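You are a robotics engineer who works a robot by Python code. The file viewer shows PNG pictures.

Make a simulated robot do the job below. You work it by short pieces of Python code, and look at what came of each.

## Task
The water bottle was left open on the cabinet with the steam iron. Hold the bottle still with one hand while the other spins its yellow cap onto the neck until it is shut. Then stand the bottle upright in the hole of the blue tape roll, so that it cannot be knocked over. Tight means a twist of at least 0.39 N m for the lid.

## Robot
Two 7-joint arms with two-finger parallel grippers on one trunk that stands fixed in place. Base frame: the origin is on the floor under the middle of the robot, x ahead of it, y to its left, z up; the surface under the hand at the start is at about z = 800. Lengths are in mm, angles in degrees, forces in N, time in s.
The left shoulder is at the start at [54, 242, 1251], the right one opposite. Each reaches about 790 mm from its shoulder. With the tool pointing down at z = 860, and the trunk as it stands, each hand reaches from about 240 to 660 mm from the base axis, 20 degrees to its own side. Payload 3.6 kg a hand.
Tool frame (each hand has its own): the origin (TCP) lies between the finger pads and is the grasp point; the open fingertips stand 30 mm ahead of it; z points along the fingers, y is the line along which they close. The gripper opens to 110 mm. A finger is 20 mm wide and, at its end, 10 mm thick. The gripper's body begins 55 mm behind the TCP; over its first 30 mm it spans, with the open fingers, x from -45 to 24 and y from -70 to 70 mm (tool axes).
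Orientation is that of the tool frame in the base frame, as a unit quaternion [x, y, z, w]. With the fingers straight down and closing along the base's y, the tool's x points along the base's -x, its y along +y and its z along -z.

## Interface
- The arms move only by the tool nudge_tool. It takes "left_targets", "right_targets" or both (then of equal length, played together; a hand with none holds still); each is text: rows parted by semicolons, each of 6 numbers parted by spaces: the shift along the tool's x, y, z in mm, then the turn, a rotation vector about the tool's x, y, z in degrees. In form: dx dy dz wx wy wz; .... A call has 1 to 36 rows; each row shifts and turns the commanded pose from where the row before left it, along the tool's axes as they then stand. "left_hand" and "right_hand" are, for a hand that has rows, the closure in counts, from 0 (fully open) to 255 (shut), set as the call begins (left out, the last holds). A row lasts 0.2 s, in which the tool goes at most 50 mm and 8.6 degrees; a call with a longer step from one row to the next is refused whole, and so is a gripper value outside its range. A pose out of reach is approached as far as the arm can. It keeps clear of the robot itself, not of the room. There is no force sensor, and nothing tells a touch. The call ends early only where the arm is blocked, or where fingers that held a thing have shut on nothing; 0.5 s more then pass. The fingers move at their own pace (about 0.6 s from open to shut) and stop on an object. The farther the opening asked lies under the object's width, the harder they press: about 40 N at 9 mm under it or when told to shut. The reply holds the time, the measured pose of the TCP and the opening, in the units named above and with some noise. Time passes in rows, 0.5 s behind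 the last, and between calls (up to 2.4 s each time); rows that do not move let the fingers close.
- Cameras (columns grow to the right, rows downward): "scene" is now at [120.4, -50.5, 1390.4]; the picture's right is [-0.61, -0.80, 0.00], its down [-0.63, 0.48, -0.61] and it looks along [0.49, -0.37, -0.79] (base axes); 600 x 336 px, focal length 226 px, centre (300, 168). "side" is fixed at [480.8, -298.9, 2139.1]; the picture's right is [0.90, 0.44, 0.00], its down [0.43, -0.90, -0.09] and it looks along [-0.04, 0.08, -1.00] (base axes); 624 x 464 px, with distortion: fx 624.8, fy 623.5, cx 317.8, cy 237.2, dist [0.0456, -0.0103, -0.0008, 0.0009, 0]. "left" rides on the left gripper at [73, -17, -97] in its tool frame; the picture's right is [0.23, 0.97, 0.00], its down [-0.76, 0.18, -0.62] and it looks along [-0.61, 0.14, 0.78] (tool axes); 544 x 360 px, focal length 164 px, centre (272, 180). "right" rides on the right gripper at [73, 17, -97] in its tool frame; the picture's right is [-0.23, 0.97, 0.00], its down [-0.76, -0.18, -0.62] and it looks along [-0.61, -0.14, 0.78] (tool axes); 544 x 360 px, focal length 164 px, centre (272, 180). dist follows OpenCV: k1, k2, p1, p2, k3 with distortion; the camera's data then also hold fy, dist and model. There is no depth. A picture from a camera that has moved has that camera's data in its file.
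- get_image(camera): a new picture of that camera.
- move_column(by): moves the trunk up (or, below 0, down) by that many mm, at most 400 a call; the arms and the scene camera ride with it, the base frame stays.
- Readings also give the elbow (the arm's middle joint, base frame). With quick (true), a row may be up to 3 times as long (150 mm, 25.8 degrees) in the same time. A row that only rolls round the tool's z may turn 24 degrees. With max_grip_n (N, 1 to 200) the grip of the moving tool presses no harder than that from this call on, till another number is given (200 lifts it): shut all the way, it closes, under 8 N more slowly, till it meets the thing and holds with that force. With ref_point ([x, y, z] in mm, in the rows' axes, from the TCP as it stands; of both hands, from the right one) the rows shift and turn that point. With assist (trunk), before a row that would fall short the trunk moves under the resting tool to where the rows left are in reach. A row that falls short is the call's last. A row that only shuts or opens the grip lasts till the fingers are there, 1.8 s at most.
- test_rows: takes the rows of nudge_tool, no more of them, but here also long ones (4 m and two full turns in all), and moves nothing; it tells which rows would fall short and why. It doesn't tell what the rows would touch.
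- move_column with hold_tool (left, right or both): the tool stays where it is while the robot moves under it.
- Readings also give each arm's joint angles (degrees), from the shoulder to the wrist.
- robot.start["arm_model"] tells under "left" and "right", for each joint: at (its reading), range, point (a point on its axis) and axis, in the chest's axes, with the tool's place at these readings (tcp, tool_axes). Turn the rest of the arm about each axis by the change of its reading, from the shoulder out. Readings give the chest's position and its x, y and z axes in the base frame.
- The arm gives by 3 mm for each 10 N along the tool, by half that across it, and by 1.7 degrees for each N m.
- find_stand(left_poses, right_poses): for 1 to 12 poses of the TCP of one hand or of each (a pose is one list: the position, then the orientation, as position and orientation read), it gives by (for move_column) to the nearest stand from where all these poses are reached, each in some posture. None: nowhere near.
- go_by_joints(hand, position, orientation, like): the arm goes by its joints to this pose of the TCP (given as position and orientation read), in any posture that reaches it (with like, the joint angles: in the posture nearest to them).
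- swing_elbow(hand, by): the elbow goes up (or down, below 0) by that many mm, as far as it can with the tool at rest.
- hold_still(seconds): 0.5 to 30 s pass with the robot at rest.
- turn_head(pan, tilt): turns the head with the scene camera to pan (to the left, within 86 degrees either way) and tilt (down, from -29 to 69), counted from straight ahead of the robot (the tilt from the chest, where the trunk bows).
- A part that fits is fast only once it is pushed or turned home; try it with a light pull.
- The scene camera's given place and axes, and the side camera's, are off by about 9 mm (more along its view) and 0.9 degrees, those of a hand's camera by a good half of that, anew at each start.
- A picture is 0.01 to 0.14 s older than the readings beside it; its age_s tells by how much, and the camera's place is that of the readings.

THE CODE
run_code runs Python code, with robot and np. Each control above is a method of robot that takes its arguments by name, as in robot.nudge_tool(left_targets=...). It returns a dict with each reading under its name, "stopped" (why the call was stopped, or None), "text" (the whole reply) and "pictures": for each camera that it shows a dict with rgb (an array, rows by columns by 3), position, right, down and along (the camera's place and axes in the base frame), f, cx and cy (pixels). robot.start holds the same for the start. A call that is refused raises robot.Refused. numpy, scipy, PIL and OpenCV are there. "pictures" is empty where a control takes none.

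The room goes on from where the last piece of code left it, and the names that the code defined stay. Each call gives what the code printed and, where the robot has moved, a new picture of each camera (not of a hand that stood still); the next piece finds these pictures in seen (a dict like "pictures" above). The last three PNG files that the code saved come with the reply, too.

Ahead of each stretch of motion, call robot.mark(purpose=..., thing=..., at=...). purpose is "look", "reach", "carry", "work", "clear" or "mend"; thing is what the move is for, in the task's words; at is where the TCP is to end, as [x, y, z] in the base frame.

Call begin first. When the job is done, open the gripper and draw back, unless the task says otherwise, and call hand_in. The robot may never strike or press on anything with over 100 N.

Request:
begin()

```text
The code runs in /workdir/runs/start0.
t: 0.0
left_position: [474.7, -33.0, 1270.8]
left_orientation: [-0.001, 1.0, 0.0, 0.0]
left_opening: 109.9
left_joint angles: [122.9, -0.3, -91.8, 62.7, 159.7, -125.4, 109.1]
left_elbow: [330.0, 211.7, 1395.7]
right_position: [356.4, -446.4, 1180.1]
right_orientation: [-0.001, 1.0, -0.001, 0.0]
right_opening: 110.2
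right_joint angles: [72.9, 83.3, -42.6, 112.2, 160.4, -151.4, 92.3]
right_elbow: [113.8, -547.3, 1249.4]
trunk travel left (down, up): [-366.0, 397.0]
chest position: [34.0, 0.2, 1253.3]
chest axes: [[0.9955, 0.0, -0.095], [0.0, 1.0, 0.0002], [0.095, -0.0002, 0.9955]]
head pan, tilt: [-37.3, 52.2]
at 0 s; pictures: scene, right, left, side
```

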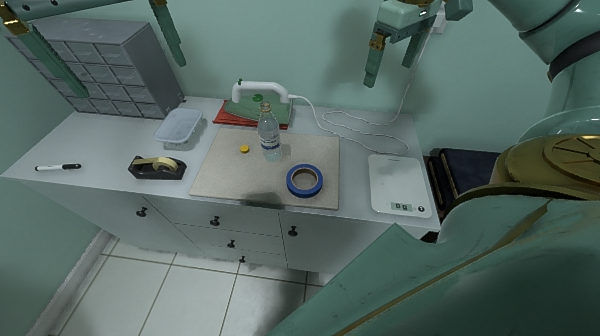

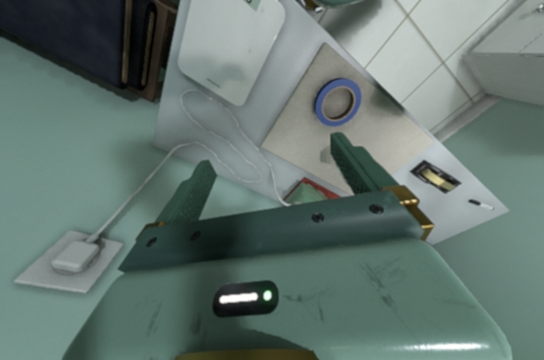

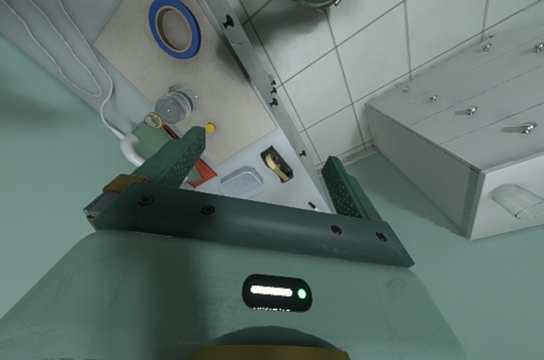

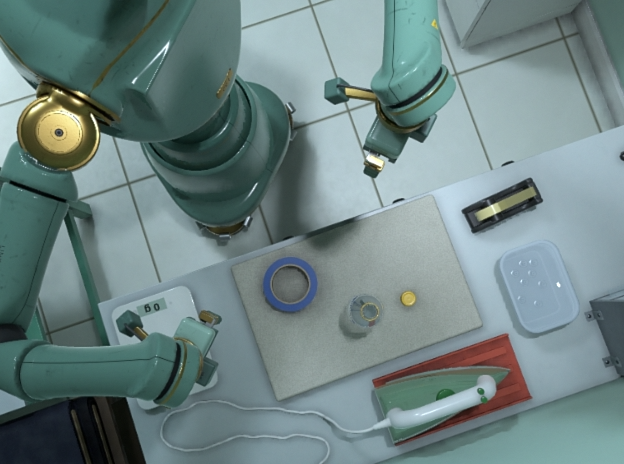

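```python
import cv2, json
from PIL import Image
S=robot.start
print(S.keys())
for k,v in S.items():
    if k!='pictures': print(k,v)
for k,p in S['pictures'].items():
    print(k,{a:b for a,b in p.items() if a!='rgb'})
def crop(p,box,s,name):
    im=Image.fromarray(p['rgb'].astype(np.uint8)).crop(box)
    im=im.resize((im.width*s,im.height*s),Image.BICUBIC); im.save(name)
P=S['pictures']
crop(P['scene'],(200,70,360,220),6,'a.png')
crop(P['side'],(240,230,440,380),5,'b.png')
crop(P['left'],(110,0,250,160),6,'c.png')
```

```text
dict_keys(['stopped', 'text', 't', 'left_position', 'left_orientation', 'left_opening', 'left_joint angles', 'left_elbow', 'right_position', 'right_orientation', 'right_opening', 'right_joint angles', 'right_elbow', 'trunk travel left (down, up)', 'chest position', 'chest axes', 'head pan, tilt', 'pictures', 'arm_model'])
stopped None
text t: 0.0
left_position: [474.7, -33.0, 1270.8]
left_orientation: [-0.001, 1.0, 0.0, 0.0]
left_opening: 109.9
left_joint angles: [122.9, -0.3, -91.8, 62.7, 159.7, -125.4, 109.1]
left_elbow: [330.0, 211.7, 1395.7]
right_position: [356.4, -446.4, 1180.1]
right_orientation: [-0.001, 1.0, -0.001, 0.0]
right_opening: 110.2
right_joint angles: [72.9, 83.3, -42.6, 112.2, 160.4, -151.4, 92.3]
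right_elbow: [113.8, -547.3, 1249.4]
trunk travel left (down, up): [-366.0, 397.0]
chest position: [34.0, 0.2, 1253.3]
chest axes: [[0.9955, 0.0, -0.095], [0.0, 1.0, 0.0002], [0.095, -0.0002, 0.9955]]
head pan, tilt: [-37.3, 52.2]
t 0.0
left_position [474.7, -33.0, 1270.8]
left_orientation [-0.001, 1.0, 0.0, 0.0]
left_opening 109.9
left_joint angles [122.9, -0.3, -91.8, 62.7, 159.7, -125.4, 109.1]
left_elbow [330.0, 211.7, 1395.7]
right_position [356.4, -446.4, 1180.1]
right_orientation [-0.001, 1.0, -0.001, 0.0]
right_opening 110.2
right_joint angles [72.9, 83.3, -42.6, 112.2, 160.4, -151.4, 92.3]
right_elbow [113.8, -547.3, 1249.4]
trunk travel left (down, up) [-366.0, 397.0]
chest position [34.0, 0.2, 1253.3]
chest axes [[0.9955, 0.0, -0.095], [0.0, 1.0, 0.0002], [0.095, -0.0002, 0.9955]]
head pan, tilt [-37.3, 52.2]
arm_model {'left': {'at': [122.94, -0.27, -91.79, 62.73, 159.66, -125.44, 109.15], 'range': [[-66.0, 170.0], [-23.0, 147.0], [-147.0, 147.0], [2.0, 144.0], [-164.0, 164.0], [-164.0, 164.0], [-172.0, 172.0]], 'point': [[19.4, 174.0, 0.2], [19.4, 242.0, 0.2], [98.0, 241.6, 51.1], [281.6, 211.4, 169.1], [339.6, 142.6, 204.2], [417.2, -31.8, 248.1], [422.5, -31.8, 193.3]], 'axis': [[0.0, -1.0, 0.0002], [-0.5441, 0.0002, 0.839], [-0.839, 0.0046, -0.5441], [0.544, 0.0311, -0.8385], [-0.396, 0.8905, -0.2239], [-0.8624, 0.2836, 0.4194], [-0.0958, 0.0003, 0.9954]], 'slides': [False, False, False, False, False, False, False], 'tcp': [435.4, -31.9, 58.9], 'tool_axes': [[-0.9954, -0.0007, -0.0958], [-0.0007, 1.0, -0.0004], [0.0958, -0.0003, -0.9954]]}, 'right': {'at': [72.92, 83.32, -42.63, 112.22, 160.35, -151.42, 92.27], 'range': [[-66.0, 170.0], [-23.0, 147.0], [-147.0, 147.0], [2.0, 144.0], [-164.0, 164.0], [-164.0, 164.0], [-172.0, 172.0]], 'point': [[19.4, -173.4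, 0.3], [19.4, -241.4, 0.3], [29.8, -334.4, -2.9], [79.2, -549.0, 4.5], [161.0, -533.6, 53.5], [308.5, -445.7, 147.8], [313.8, -445.8, 93.0]], 'axis': [[0.0, -1.0, 0.0002], [-0.2932, -0.0002, -0.956], [0.1113, -0.9932, -0.0339], [-0.5, -0.0854, 0.8618], [0.753, 0.4486, 0.4813], [0.9089, 0.035, -0.4155], [0.0953, -0.0021, -0.9954]], 'slides': [False, False, False, False, False, False, False], 'tcp': [326.6, -446.1, -41.4], 'tool_axes': [[-0.9955, -0.0022, -0.0953], [-0.002, 1.0, -0.0023], [0.0953, -0.0021, -0.9954]]}}
scene {'position': array([ 120.4,  -50.5, 1390.4]), 'right': array([-6.065e-01, -7.951e-01,  1.000e-04]), 'down': array([-0.6289,  0.4796, -0.6119]), 'along': array([ 0.4865, -0.3711, -0.7909]), 'f': 226.0, 'cx': 300.0, 'cy': 168.0, 'age_s': 0.025}
right {'position': array([ 283.4, -430.6, 1277. ]), 'right': array([ 0.2244,  0.9745, -0.0026]), 'down': array([ 0.7618, -0.1737,  0.6241]), 'along': array([ 0.6077, -0.1419, -0.7813]), 'f': 164.2, 'cx': 272.0, 'cy': 180.0, 'age_s': 0.025}
left {'position': array([ 401.5,  -49.8, 1368.2]), 'right': array([-2.281e-01,  9.737e-01, -1.000e-04]), 'down': array([0.7611, 0.1785, 0.6236]), 'along': array([ 0.6072,  0.1422, -0.7817]), 'f': 164.2, 'cx': 272.0, 'cy': 180.0, 'age_s': 0.038}
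side {'position': array([ 480.8, -298.9, 2139.1]), 'right': array([0.8998, 0.4364, 0.    ]), 'down': array([ 0.4346, -0.8961, -0.0903]), 'along': array([-0.0394,  0.0812, -0.9959]), 'f': 624.8, 'cx': 317.8, 'cy': 237.2, 'fy': 623.5, 'dist': array([ 0.0456, -0.0103, -0.0008,  0.0009,  0.    ]), 'model': 'radial', 'age_s': 0.098}
at 0 s; pictures: a.png, b.png, c.png
```

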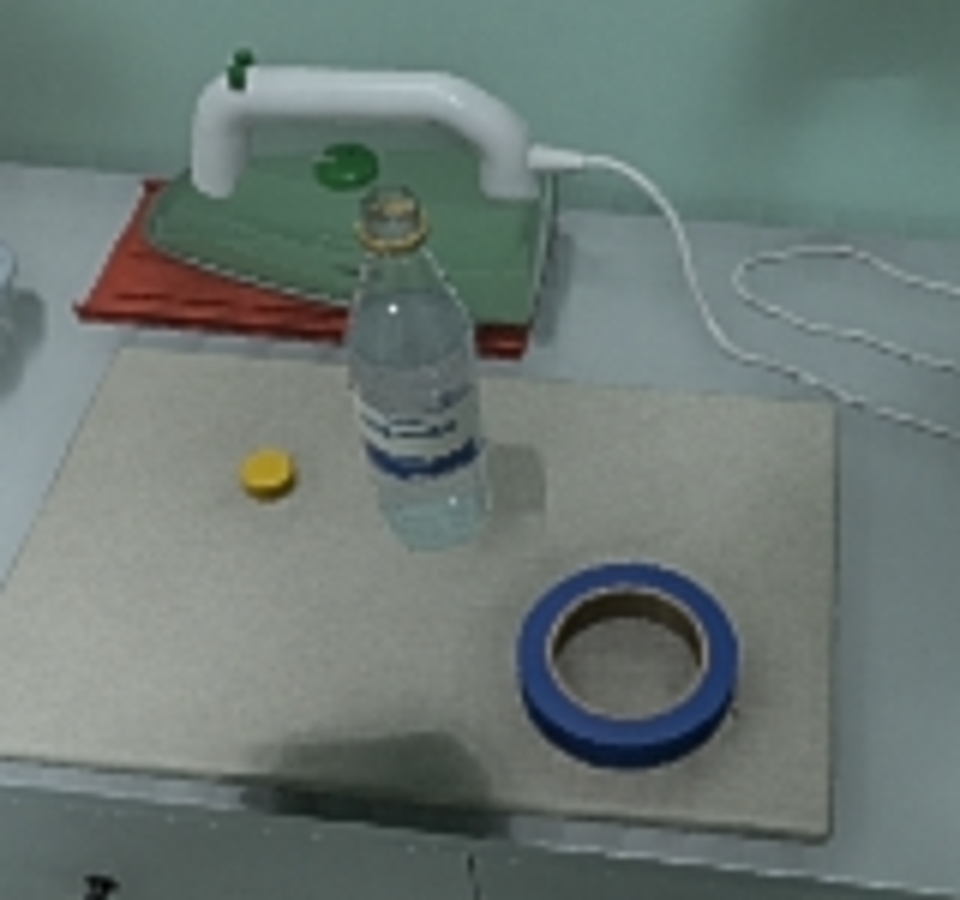

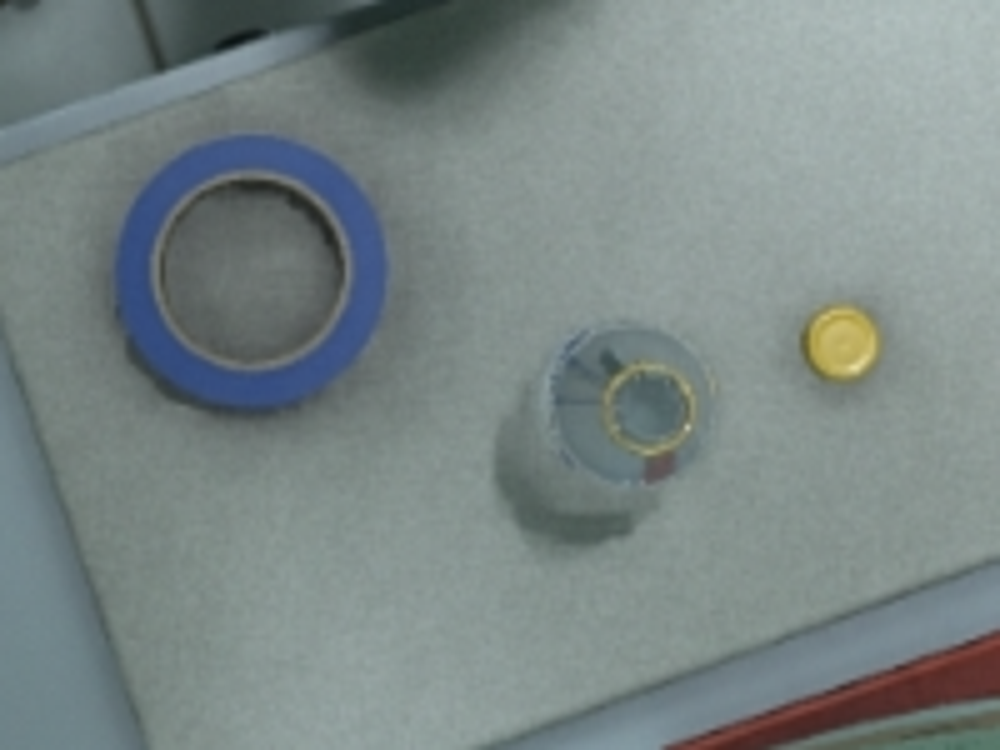

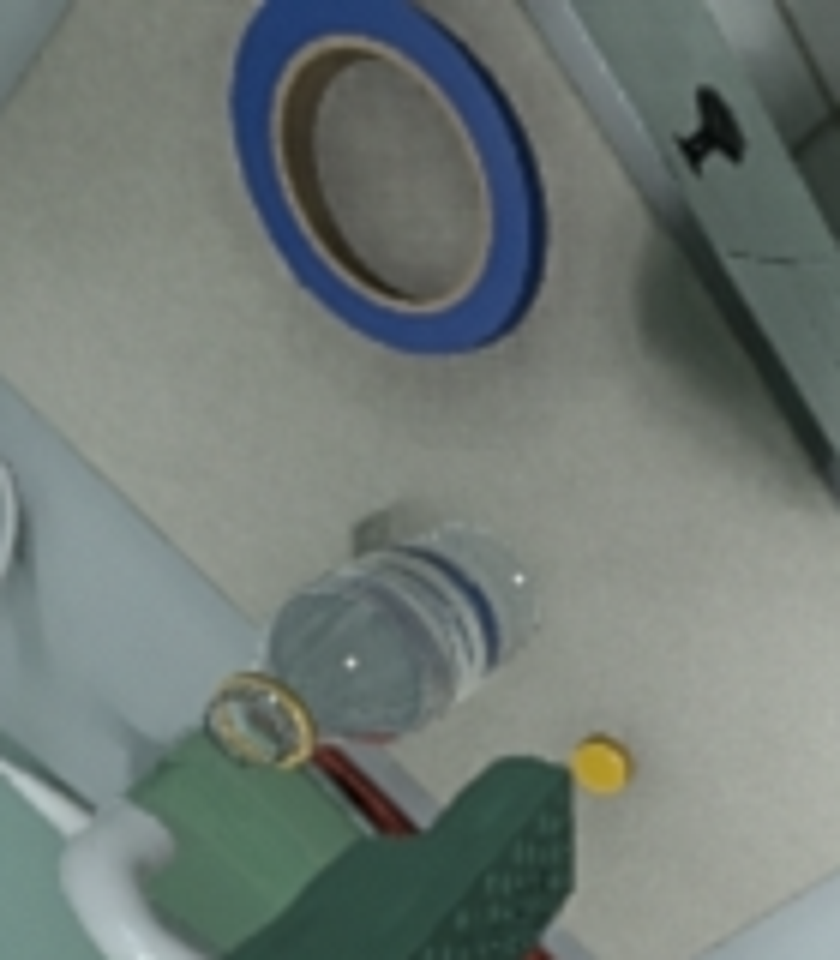

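```python
from scipy.spatial.transform import Rotation as Rot, Slerp
from scipy.optimize import least_squares
np.set_printoptions(precision=2,suppress=True,linewidth=160)
def ray(p,u,v):
    f=p['f']; fy=p.get('fy',f)
    if 'dist' in p:
        K=np.array([[f,0,p['cx']],[0,fy,p['cy']],[0,0,1]])
        x,y=cv2.undistortPoints(np.array([[[u,v]]],float),K,np.array(p['dist']))[0,0]
    else:
        x=(u-p['cx'])/f;y=(v-p['cy'])/fy
    d=np.array(p['along'])+x*np.array(p['right'])+y*np.array(p['down'])
    return np.array(p['position'],float),d/np.linalg.norm(d)
def proj(p,X):
    X=np.atleast_2d(X)-np.array(p['position'])
    z=X@p['along'];x=X@p['right']/z;y=X@p['down']/z
    if 'dist' in p:
        k1,k2,p1,p2,k3=p['dist'];r2=x*x+y*y;a=1+k1*r2+k2*r2*r2+k3*r2**3
        x,y=x*a+2*p1*x*y+p2*(r2+2*x*x),y*a+p1*(r2+2*y*y)+2*p2*x*y
    return np.c_[p['cx']+p['f']*x,p['cy']+p.get('fy',p['f'])*y]
def onz(p,u,v,z):
    o,d=ray(p,u,v);return o+d*(z-o[2])/d[2]
def tri(obs):
    A=np.zeros((3,3));b=np.zeros(3);R=[]
    for p,u,v in obs:
        o,d=ray(p,u,v);M=np.eye(3)-np.outer(d,d);A+=M;b+=M@o;R.append((o,M))
    X=np.linalg.solve(A,b)
    return X,[round(float(np.linalg.norm(M@(X-o))),1) for o,M in R]
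def avg(cam,n=6):
    ps=[robot.get_image(camera=cam)['pictures'][cam] for i in range(n)]
    p=dict(ps[0]); p['rgb']=np.mean([q['rgb'].astype(float) for q in ps],0)
    for k in ['position','right','down','along']: p[k]=np.mean([q[k] for q in ps],0)
    return p
P0={c:avg(c) for c in ['scene','side','left','right']}
P=P0
print('cap',tri([(P['scene'],244.5,148.2),(P['side'],408.6,298.6),(P['left'],210,127.8)]))
print('ring',tri([(P['scene'],265.5,108),(P['side'],370,311.8),(P['left'],153.5,120.2)]))
print('tape',tri([(P['scene'],200+629/6,70+653/6),(P['side'],240+253/5,230+269/5),(P['left'],110+383/6,172/6),(P['right'],338,103)]))
crop(P['scene'],(0,0,480,280),3,'a.png')
crop(P['side'],(90,130,624,464),3,'b.png')
crop(P['right'],(230,20,450,220),5,'c.png')
```

```text
cap (array([ 660.27, -219.09,  808.82]), [4.3, 5.6, 7.9])
ring (array([ 582.64, -284.05,  998.02]), [2.4, 3.9, 4.2])
tape (array([ 421.21, -297.03,  831.47]), [2.2, 8.1, 7.9, 4.6])
at 0 s; pictures: a.png, b.png, c.png
```

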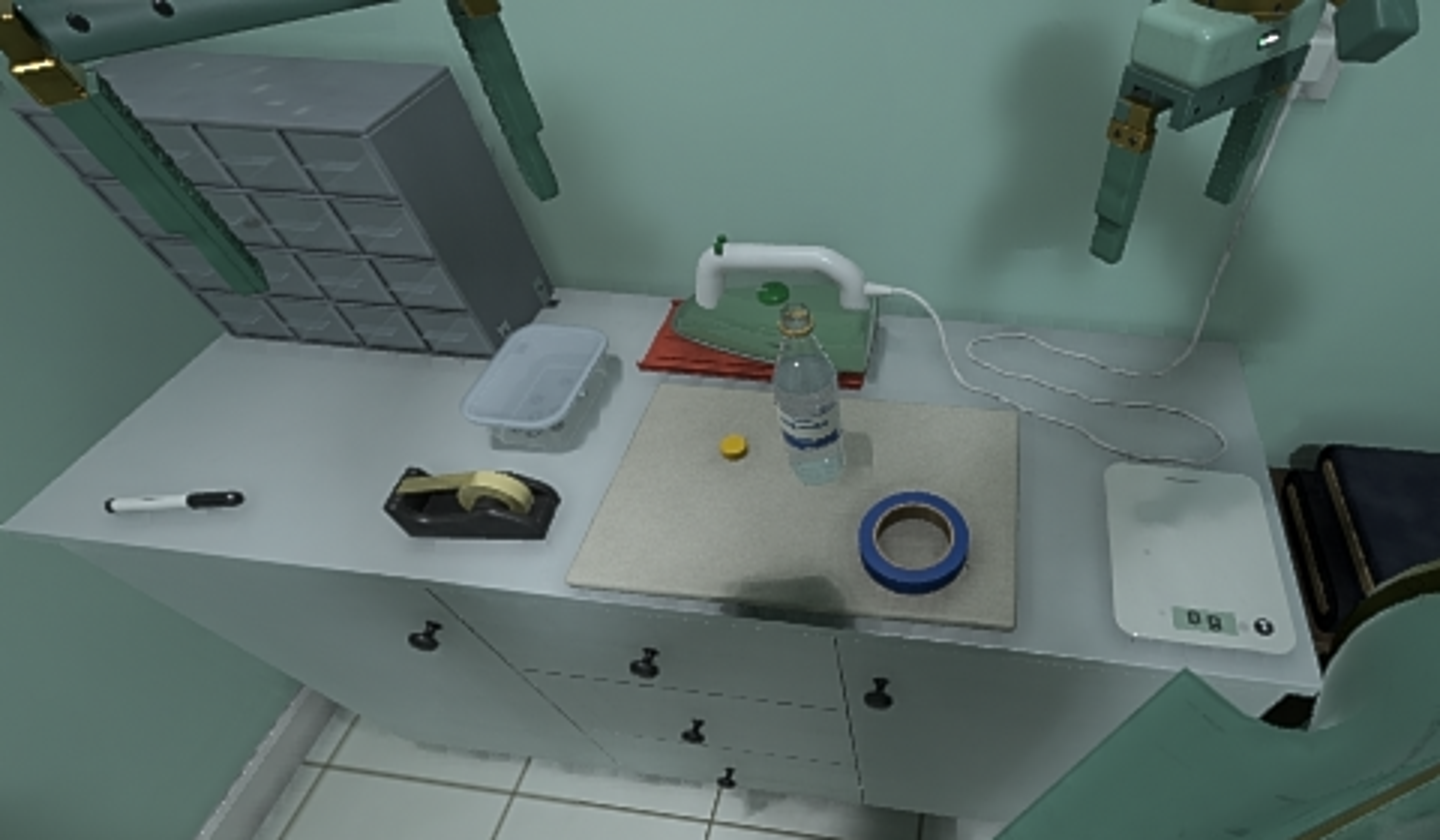

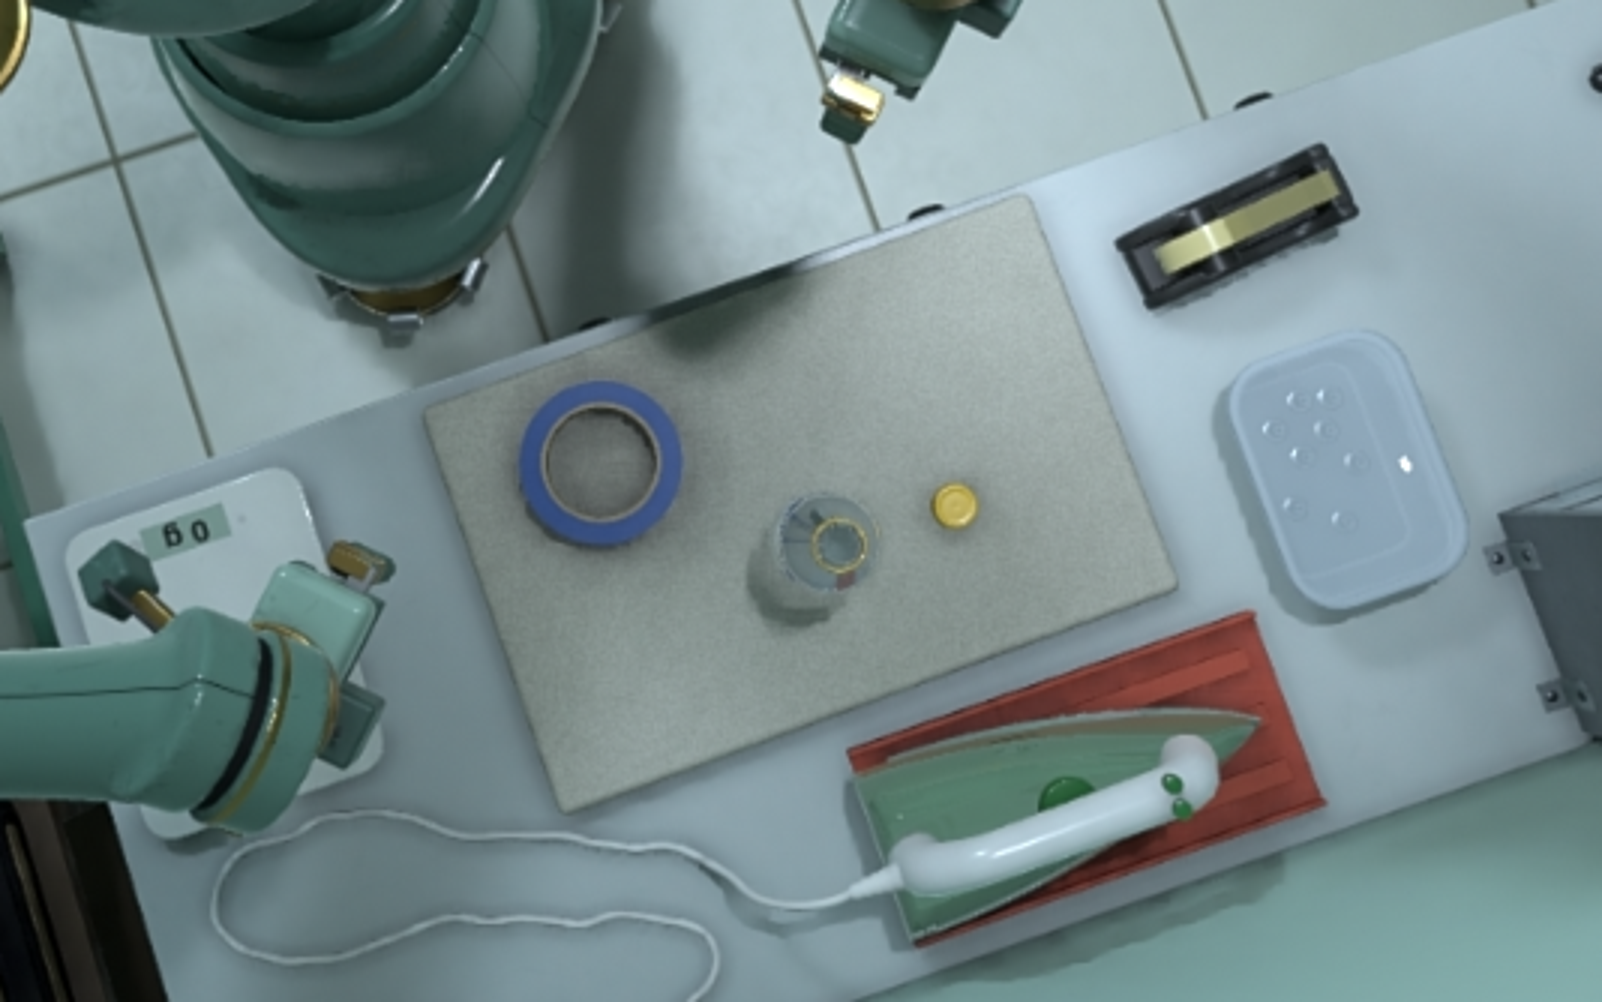

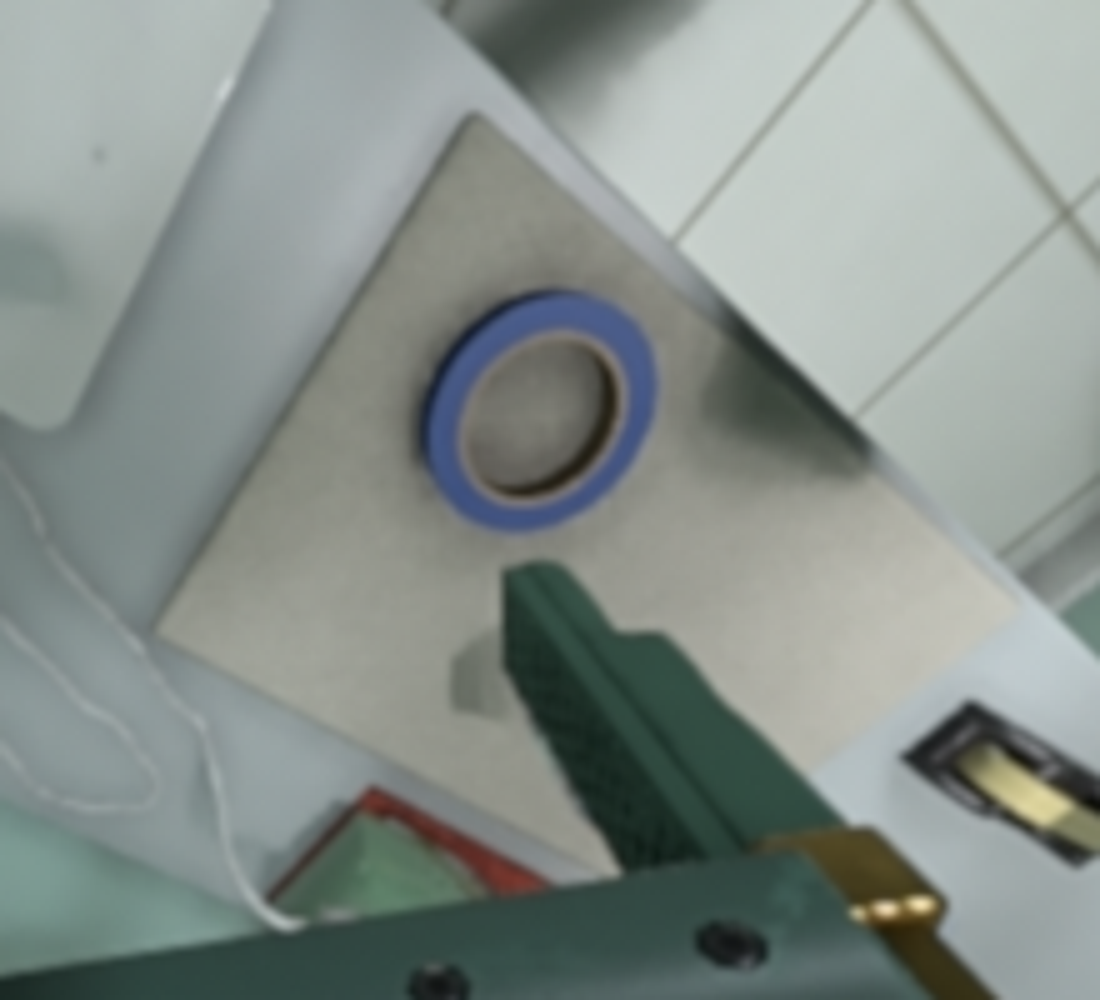

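```python
def Rdown(xaz):  # tool down, tool x at azimuth xaz
    a=np.radians(xaz);x=np.array([np.cos(a),np.sin(a),0]);z=np.array([0,0,-1.]);return Rot.from_matrix(np.c_[x,np.cross(z,x),z])
def Rside(az,pitch=0,camup=True): # tool z at azimuth az, pitched down
    a=np.radians(az);p=np.radians(pitch)
    z=np.array([np.cos(a)*np.cos(p),np.sin(a)*np.cos(p),-np.sin(p)]);x=np.array([np.cos(a)*np.sin(p),np.sin(a)*np.sin(p),np.cos(p)])
    if not camup:x=-x
    return Rot.from_matrix(np.c_[x,np.cross(z,x),z])
def pose(p,R): return [float(v) for v in list(p)+list(R.as_quat())]
for az in [-30,-45,-60]:
  for pit in [0,15,30]:
    r=robot.find_stand(left_poses=[pose([583,-284,905],Rside(az,pit)),pose([421,-297,905],Rside(az-10,pit))],right_poses=[pose([660,-219,835],Rdown(40)),pose([583,-284,1035],Rdown(40)),pose([620,-250,1070],Rdown(40))])
    print(az,pit,r['text'])
print(robot.find_stand(right_poses=[pose([660,-219,835],Rdown(40)),pose([583,-284,1035],Rdown(40)),pose([620,-250,1070],Rdown(40))])['text'])
print(robot.find_stand(left_poses=[pose([660,-219,835],Rdown(40)),pose([583,-284,1035],Rdown(40)),pose([620,-250,1070],Rdown(40))])['text'])
crop(P['left'],(60,0,340,230),5,'a.png')
crop(P['scene'],(110,70,350,220),6,'b.png')
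crop(P['side'],(220,170,560,460),4,'c.png')
```

```text
-30 0 by: -200.0
-30 15 by: -200.0
-30 30 by: None
-45 0 by: -300.0
-45 15 by: -300.0
-45 30 by: -300.0
-60 0 by: -300.0
-60 15 by: -300.0
-60 30 by: -300.0
by: -300.0
by: None
at 0 s; pictures: scene, side, a.png, b.png, c.png
```

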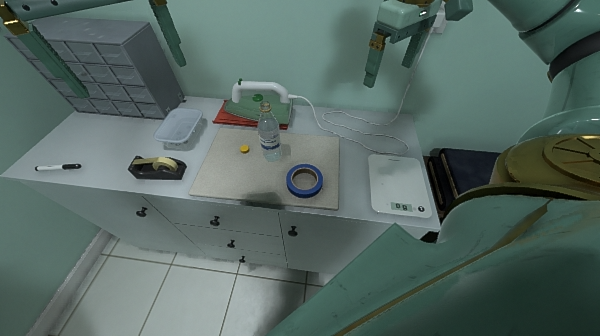

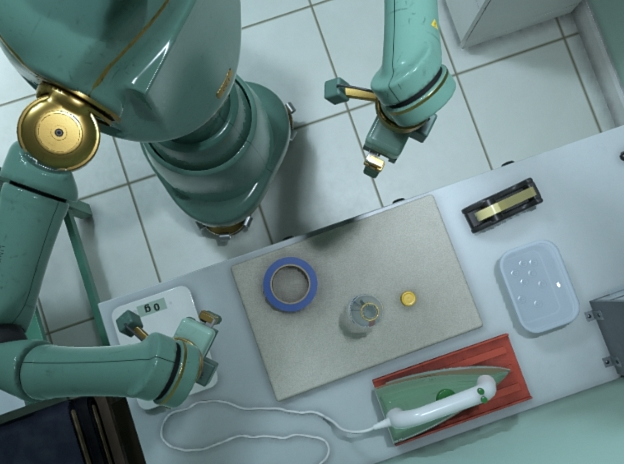

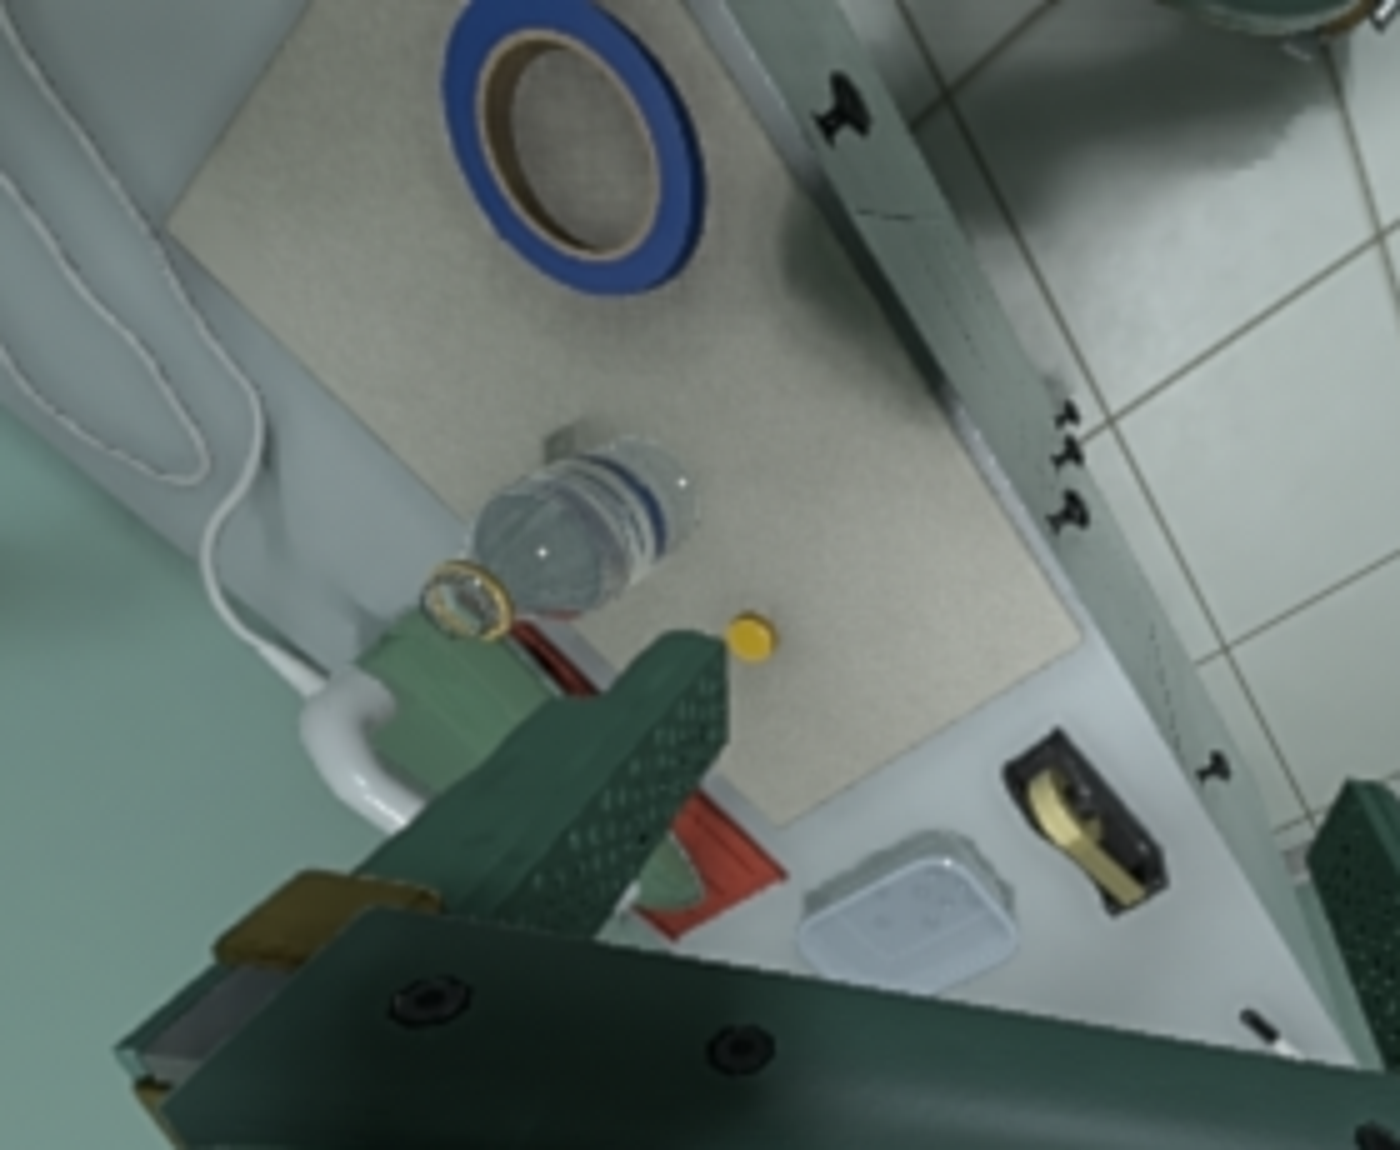

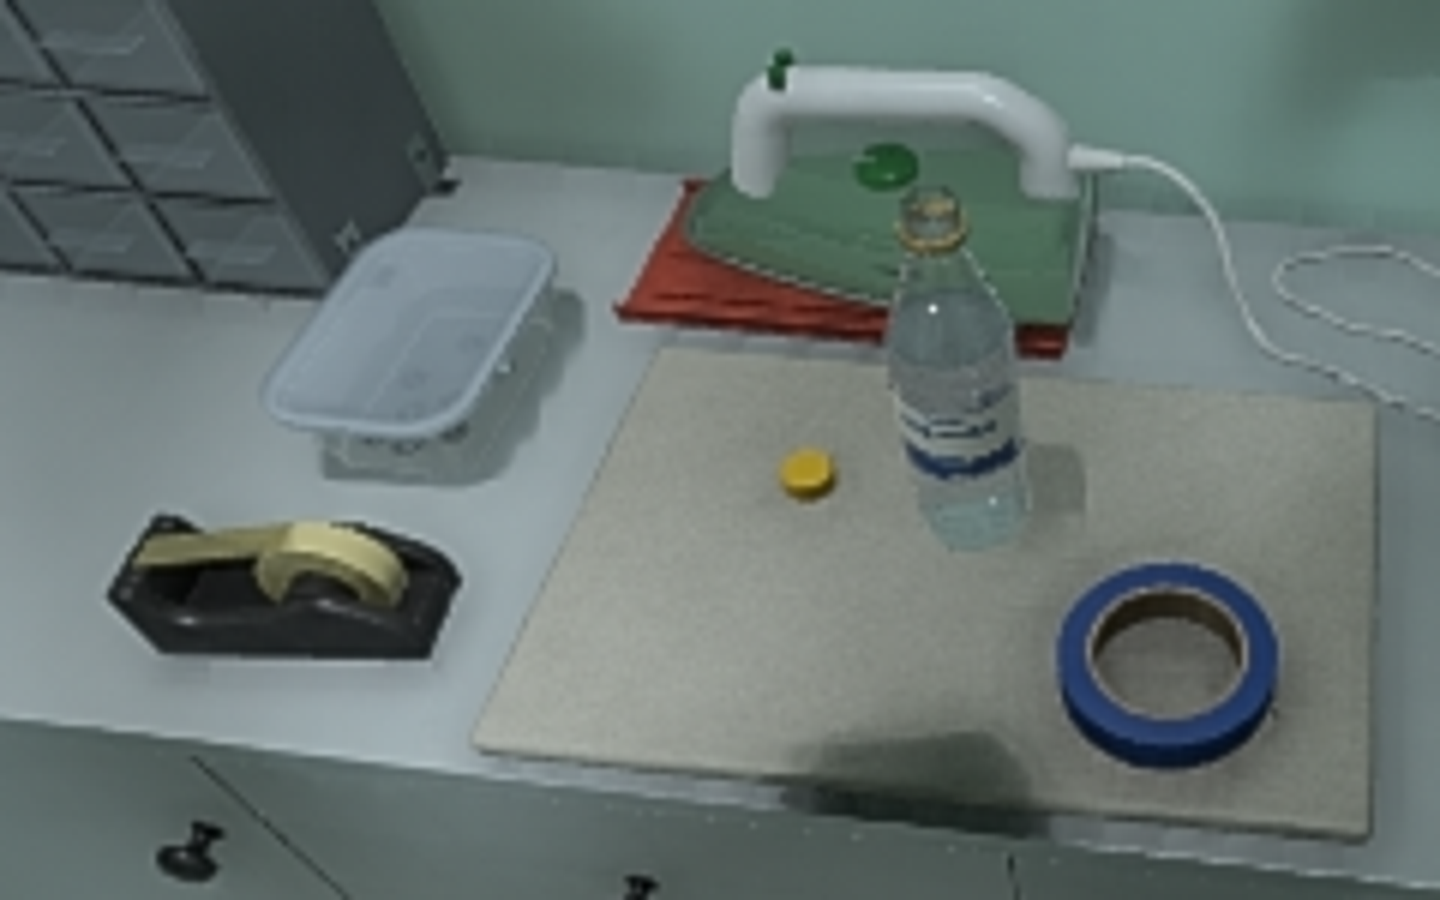

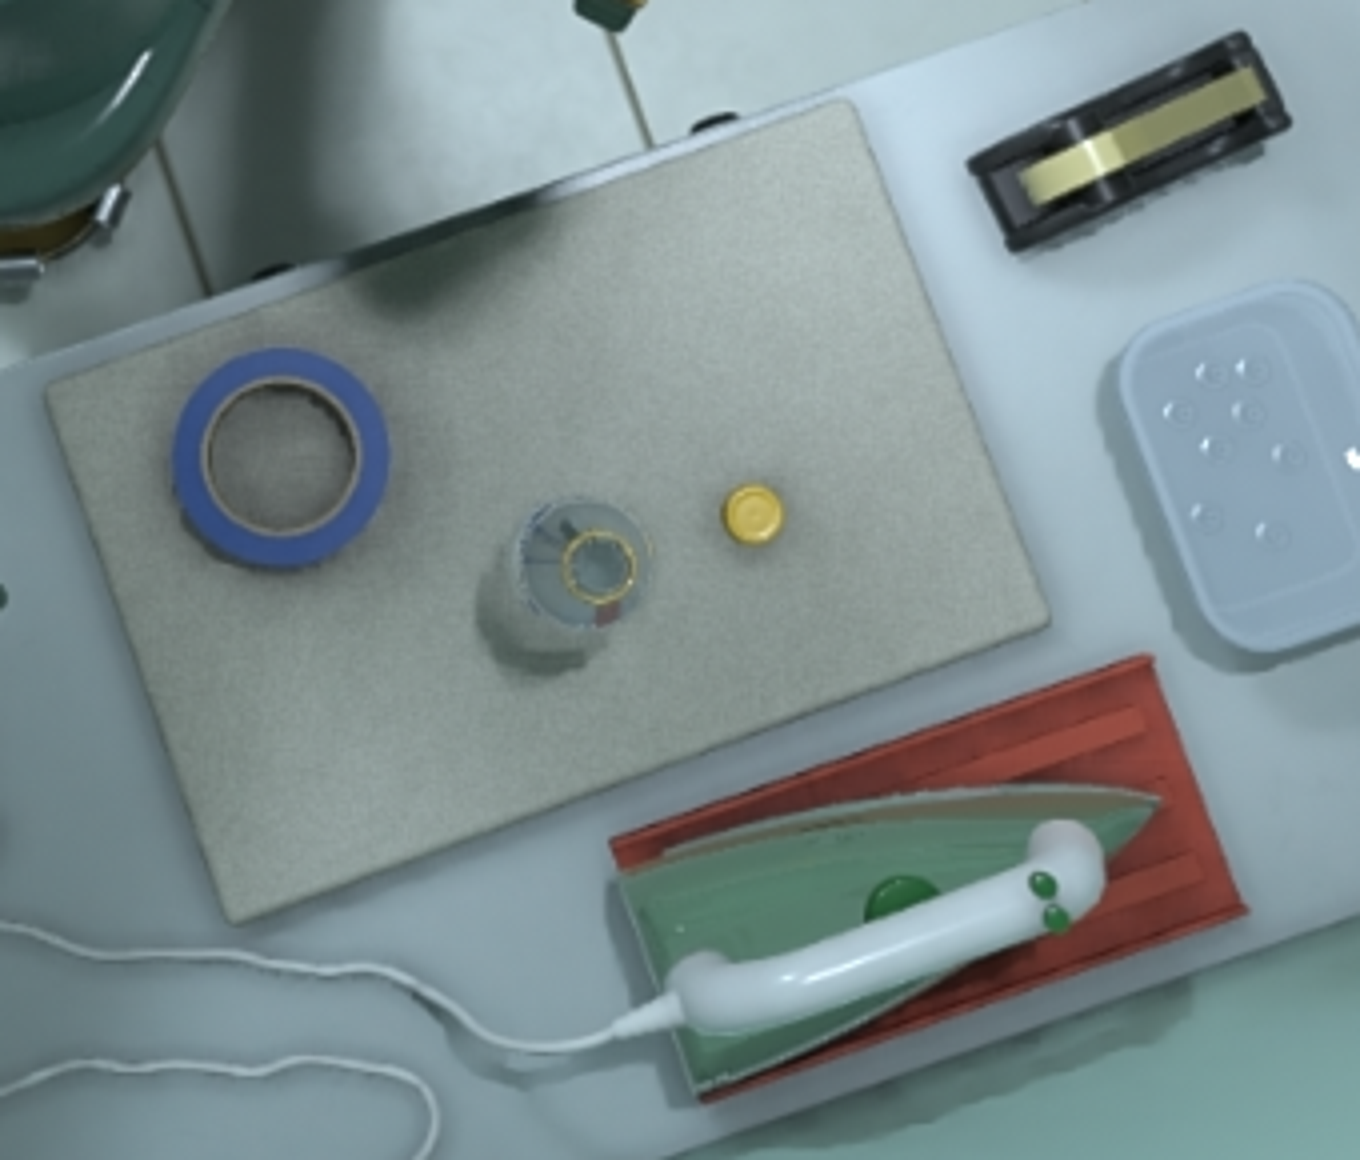

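```python
AM=S['arm_model']
def fk(hand,q,st):
    m=AM[hand];T=np.eye(4);pts=[]
    for i in range(7):
        p=np.array(m['point'][i]);a=np.array(m['axis'][i]);a=a/np.linalg.norm(a)
        pts.append(T[:3,:3]@p+T[:3,3])
        R=Rot.from_rotvec(a*np.radians(q[i]-m['at'][i])).as_matrix();A=np.eye(4);A[:3,:3]=R;A[:3,3]=p-R@p;T=T@A
    C=np.array(st['chest axes']).T;c=np.array(st['chest position'])
    tcp=C@(T[:3,:3]@np.array(m['tcp'])+T[:3,3])+c
    R=C@T[:3,:3]@np.array(m['tool_axes']).T
    return tcp,Rot.from_matrix(R),np.array(pts)@C.T+c
for h in ['left','right']:
    t,R,pts=fk(h,S[h+'_joint angles'],S);print(t,R.as_quat(),'\n',pts)
for az in [0,90,180,270]:
    print(az,'L cap',robot.find_stand(left_poses=[pose([660,-219,835],Rdown(az))])['text'],'R cap',robot.find_stand(right_poses=[pose([660,-219,835],Rdown(az))])['text'])
for x in [600,640,680,700,720,740,760,780,800]:
    print(x,robot.find_stand(right_poses=[pose([x,-242,835],Rdown(180))])['text'])
for az in [-30,-45,-60]:
  for pit in [0,15]:
    print(az,pit,robot.find_stand(left_poses=[pose([583,-284,905],Rside(az,pit))])['text'])
obs={ 'FL':[('scene',110+473/6,70+744/6),('side',220+850/4,170+97/4),('left',60+1085/5,638/5),('right',230+1024/5,20+605/5)],
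'FR':[('scene',110+1369/6,70+834/6),('side',220+45/4,170+387/4),('right',230+474/5,20+110/5)],
'BR':[('scene',110+1374/6,70+402/6),('side',220+233/4,170+925/4),('left',60+165/5,233/5),('right',230+156/5,20+631/5)],
'BL':[('scene',110+660/6,70+347/6),('side',220+1050/4,170+622/4),('left',60+779/5,827/5)]}
for k,o in obs.items(): print(k,tri([(P[c],u,v) for c,u,v in o]))
print('iron knob',tri([(P['scene'],110+777/6,70+70/6),(P['side'],220+1043/4,170+885/4)]))
print('disp',onz(P['side'],220+970/4,170+163/4,840),onz(P['side'],220+1243/4,170+33/4,850),onz(P['side'],220+1012/4,170+250/4,840))
print('wall',onz(P['side'],380,461,800),onz(P['side'],620,378,800))
print('front',onz(P['side'],100,303,800),onz(P['side'],620,129,800))
```

```text
[ 472.9   -32.01 1270.23] [-0.  1. -0. -0.] 
 [[  53.33  174.2  1251.69]
 [  53.33  242.2  1251.7 ]
 [ 136.44  241.74 1294.85]
 [ 330.49  211.4  1394.72]
 [ 391.58  142.6  1424.09]
 [ 473.04  -31.81 1460.3 ]
 [ 473.03  -31.84 1405.25]]
[ 355.22 -445.67 1180.99] [-0.  1. -0.  0.] 
 [[  53.34 -173.2  1251.72]
 [  53.34 -241.2  1251.71]
 [  63.42 -334.2  1247.5 ]
 [ 113.36 -548.78 1250.1 ]
 [ 199.44 -533.41 1291.13]
 [ 355.23 -445.56 1371.06]
 [ 355.29 -445.57 1316.  ]]
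0 L cap by: None R cap by: -300.0
90 L cap by: None R cap by: -300.0
180 L cap by: None R cap by: -300.0
270 L cap by: None R cap by: -300.0
600 by: -200.0
640 by: -300.0
680 by: -300.0
700 by: -300.0
720 by: -300.0
740 by: None
760 by: None
780 by: None
800 by: None
-30 0 by: -300.0
-30 15 by: -300.0
-45 0 by: -300.0
-45 15 by: -300.0
-60 0 by: -300.0
-60 15 by: -300.0
FL (array([609.01,   6.52, 803.41]), [6.1, 4.8, 10.0, 3.5])
FR (array([ 293.92, -321.52,  813.77]), [3.2, 6.8, 4.9])
BR (array([ 507.96, -526.47,  800.97]), [2.7, 11.2, 6.3, 7.7])
BL (array([ 827.43, -200.63,  792.71]), [4.1, 6.1, 8.3])
iron knob (array([ 835.39, -327.41,  941.56]), [2.2, 2.2])
disp [677.17 -11.07 840.  ] [773.87 109.83 850.  ] [715.89 -43.16 840.  ]
wall [ 747.44 -553.64  800.  ] [1123.03 -180.94  800.  ]
front [  73.34 -517.88  800.  ] [912.32 306.27 800.  ]
at 0 s; pictures: scene, side
```

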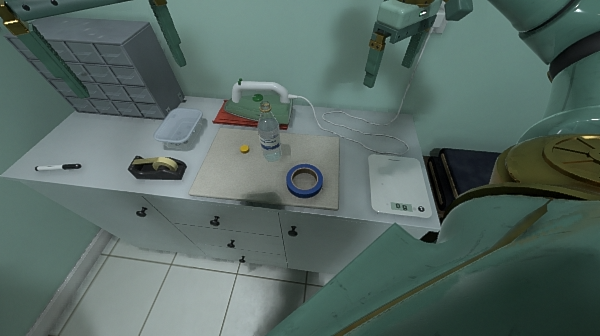

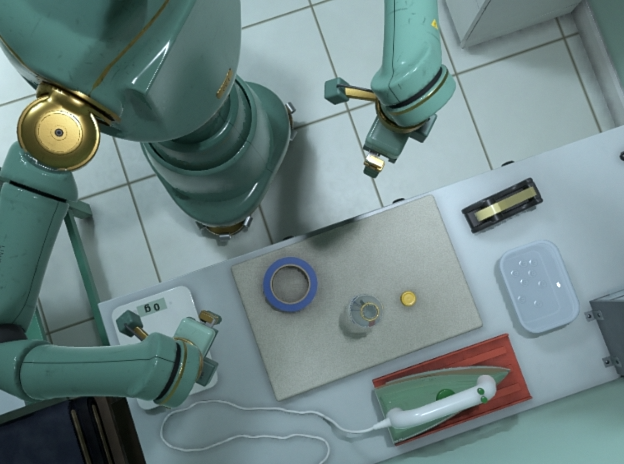

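```python
robot.mark(purpose='reach',thing='water bottle',at=[475,-33,1000])
st=robot.move_column(by=-270)
print(st['text'])
```

```text
t: 3.7
left_position: [474.3, -30.1, 1001.2]
left_orientation: [-0.001, 1.0, 0.0, 0.003]
left_opening: 109.9
left_joint angles: [151.2, 6.5, -94.9, 88.6, 163.9, -111.0, 116.9]
left_elbow: [402.4, 246.3, 1167.2]
right_position: [355.4, -445.6, 910.4]
right_orientation: [-0.001, 1.0, -0.003, -0.001]
right_opening: 110.2
right_joint angles: [61.6, 124.4, -30.2, 129.1, 150.0, -101.5, 49.0]
right_elbow: [70.8, -507.8, 1119.9]
trunk travel left (down, up): [-96.0, 667.0]
chest position: [137.9, 0.5, 982.1]
chest axes: [[0.9229, 0.0, -0.385], [0.0, 1.0, -0.0001], [0.385, 0.0001, 0.9229]]
head pan, tilt: [-37.3, 52.2]
at 4 s; pictures: scene, right, left, side
```

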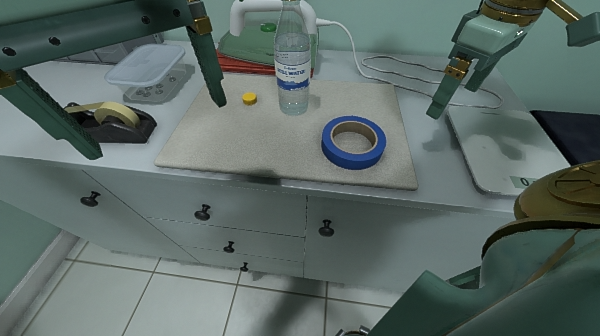

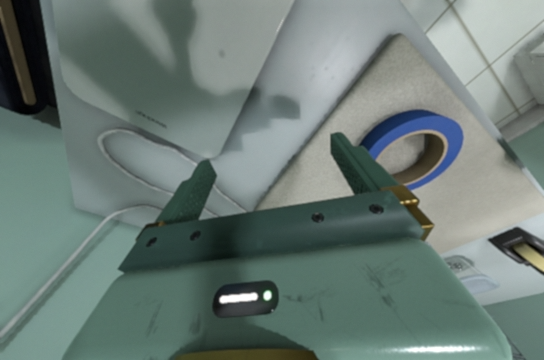

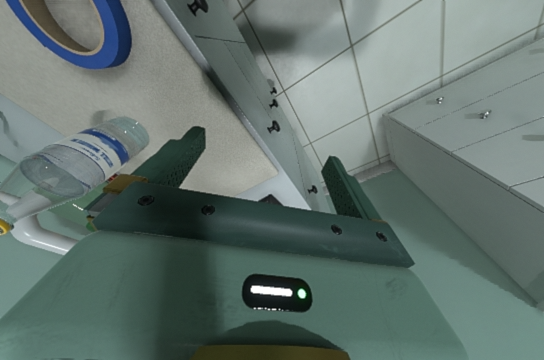

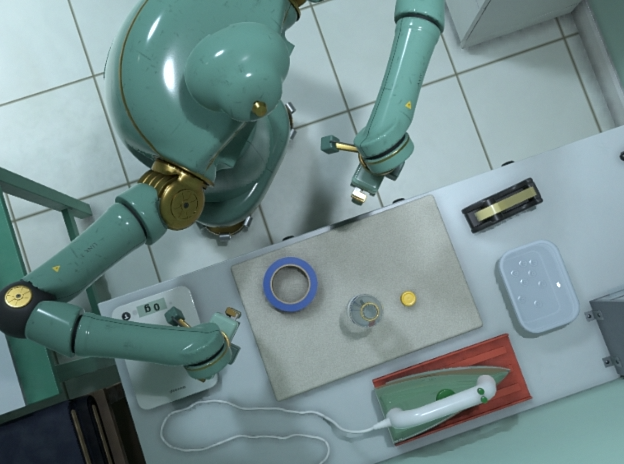

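```python
P1={c:avg(c) for c in ['scene','side','left','right']}
print({a:b for a,b in P1['scene'].items() if a!='rgb'})
crop(P1['scene'],(140,0,440,200),5,'a.png')
crop(P1['left'],(0,0,300,250),5,'b.png')
crop(P1['right'],(230,10,544,260),5,'c.png')
C=np.array(st['chest axes']).T
for X in [[535,-145,1030],[535,-145,800],[660,-219,810],[583,-284,1010],[421,-297,810],[421,-297,1040]]:
    d=C.T@(np.array(X)-P1['scene']['position']);print(X,np.degrees(np.arctan2(d[1],d[0])),-np.degrees(np.arcsin(d[2]/np.linalg.norm(d))))
```

```text
{'position': array([ 254.2,  -50.1, 1108.8]), 'right': array([-0.61, -0.8 ,  0.  ]), 'down': array([-0.63,  0.48, -0.61]), 'along': array([ 0.49, -0.37, -0.79]), 'f': 226.0, 'cx': 300.0, 'cy': 168.0, 'age_s': 0.034}
[535, -145, 1030] -18.148759296729473 -6.623284853506236
[535, -145, 800] -14.087518718518353 24.410956755952903
[660, -219, 810] -19.031828704355846 12.998888915340487
[583, -284, 1010] -34.40785078146537 -4.885957650045766
[421, -297, 810] -42.54598657108803 30.091944797588088
[421, -297, 1040] -53.84093342214061 -0.13074248069104077
at 4 s; pictures: a.png, b.png, c.png
```

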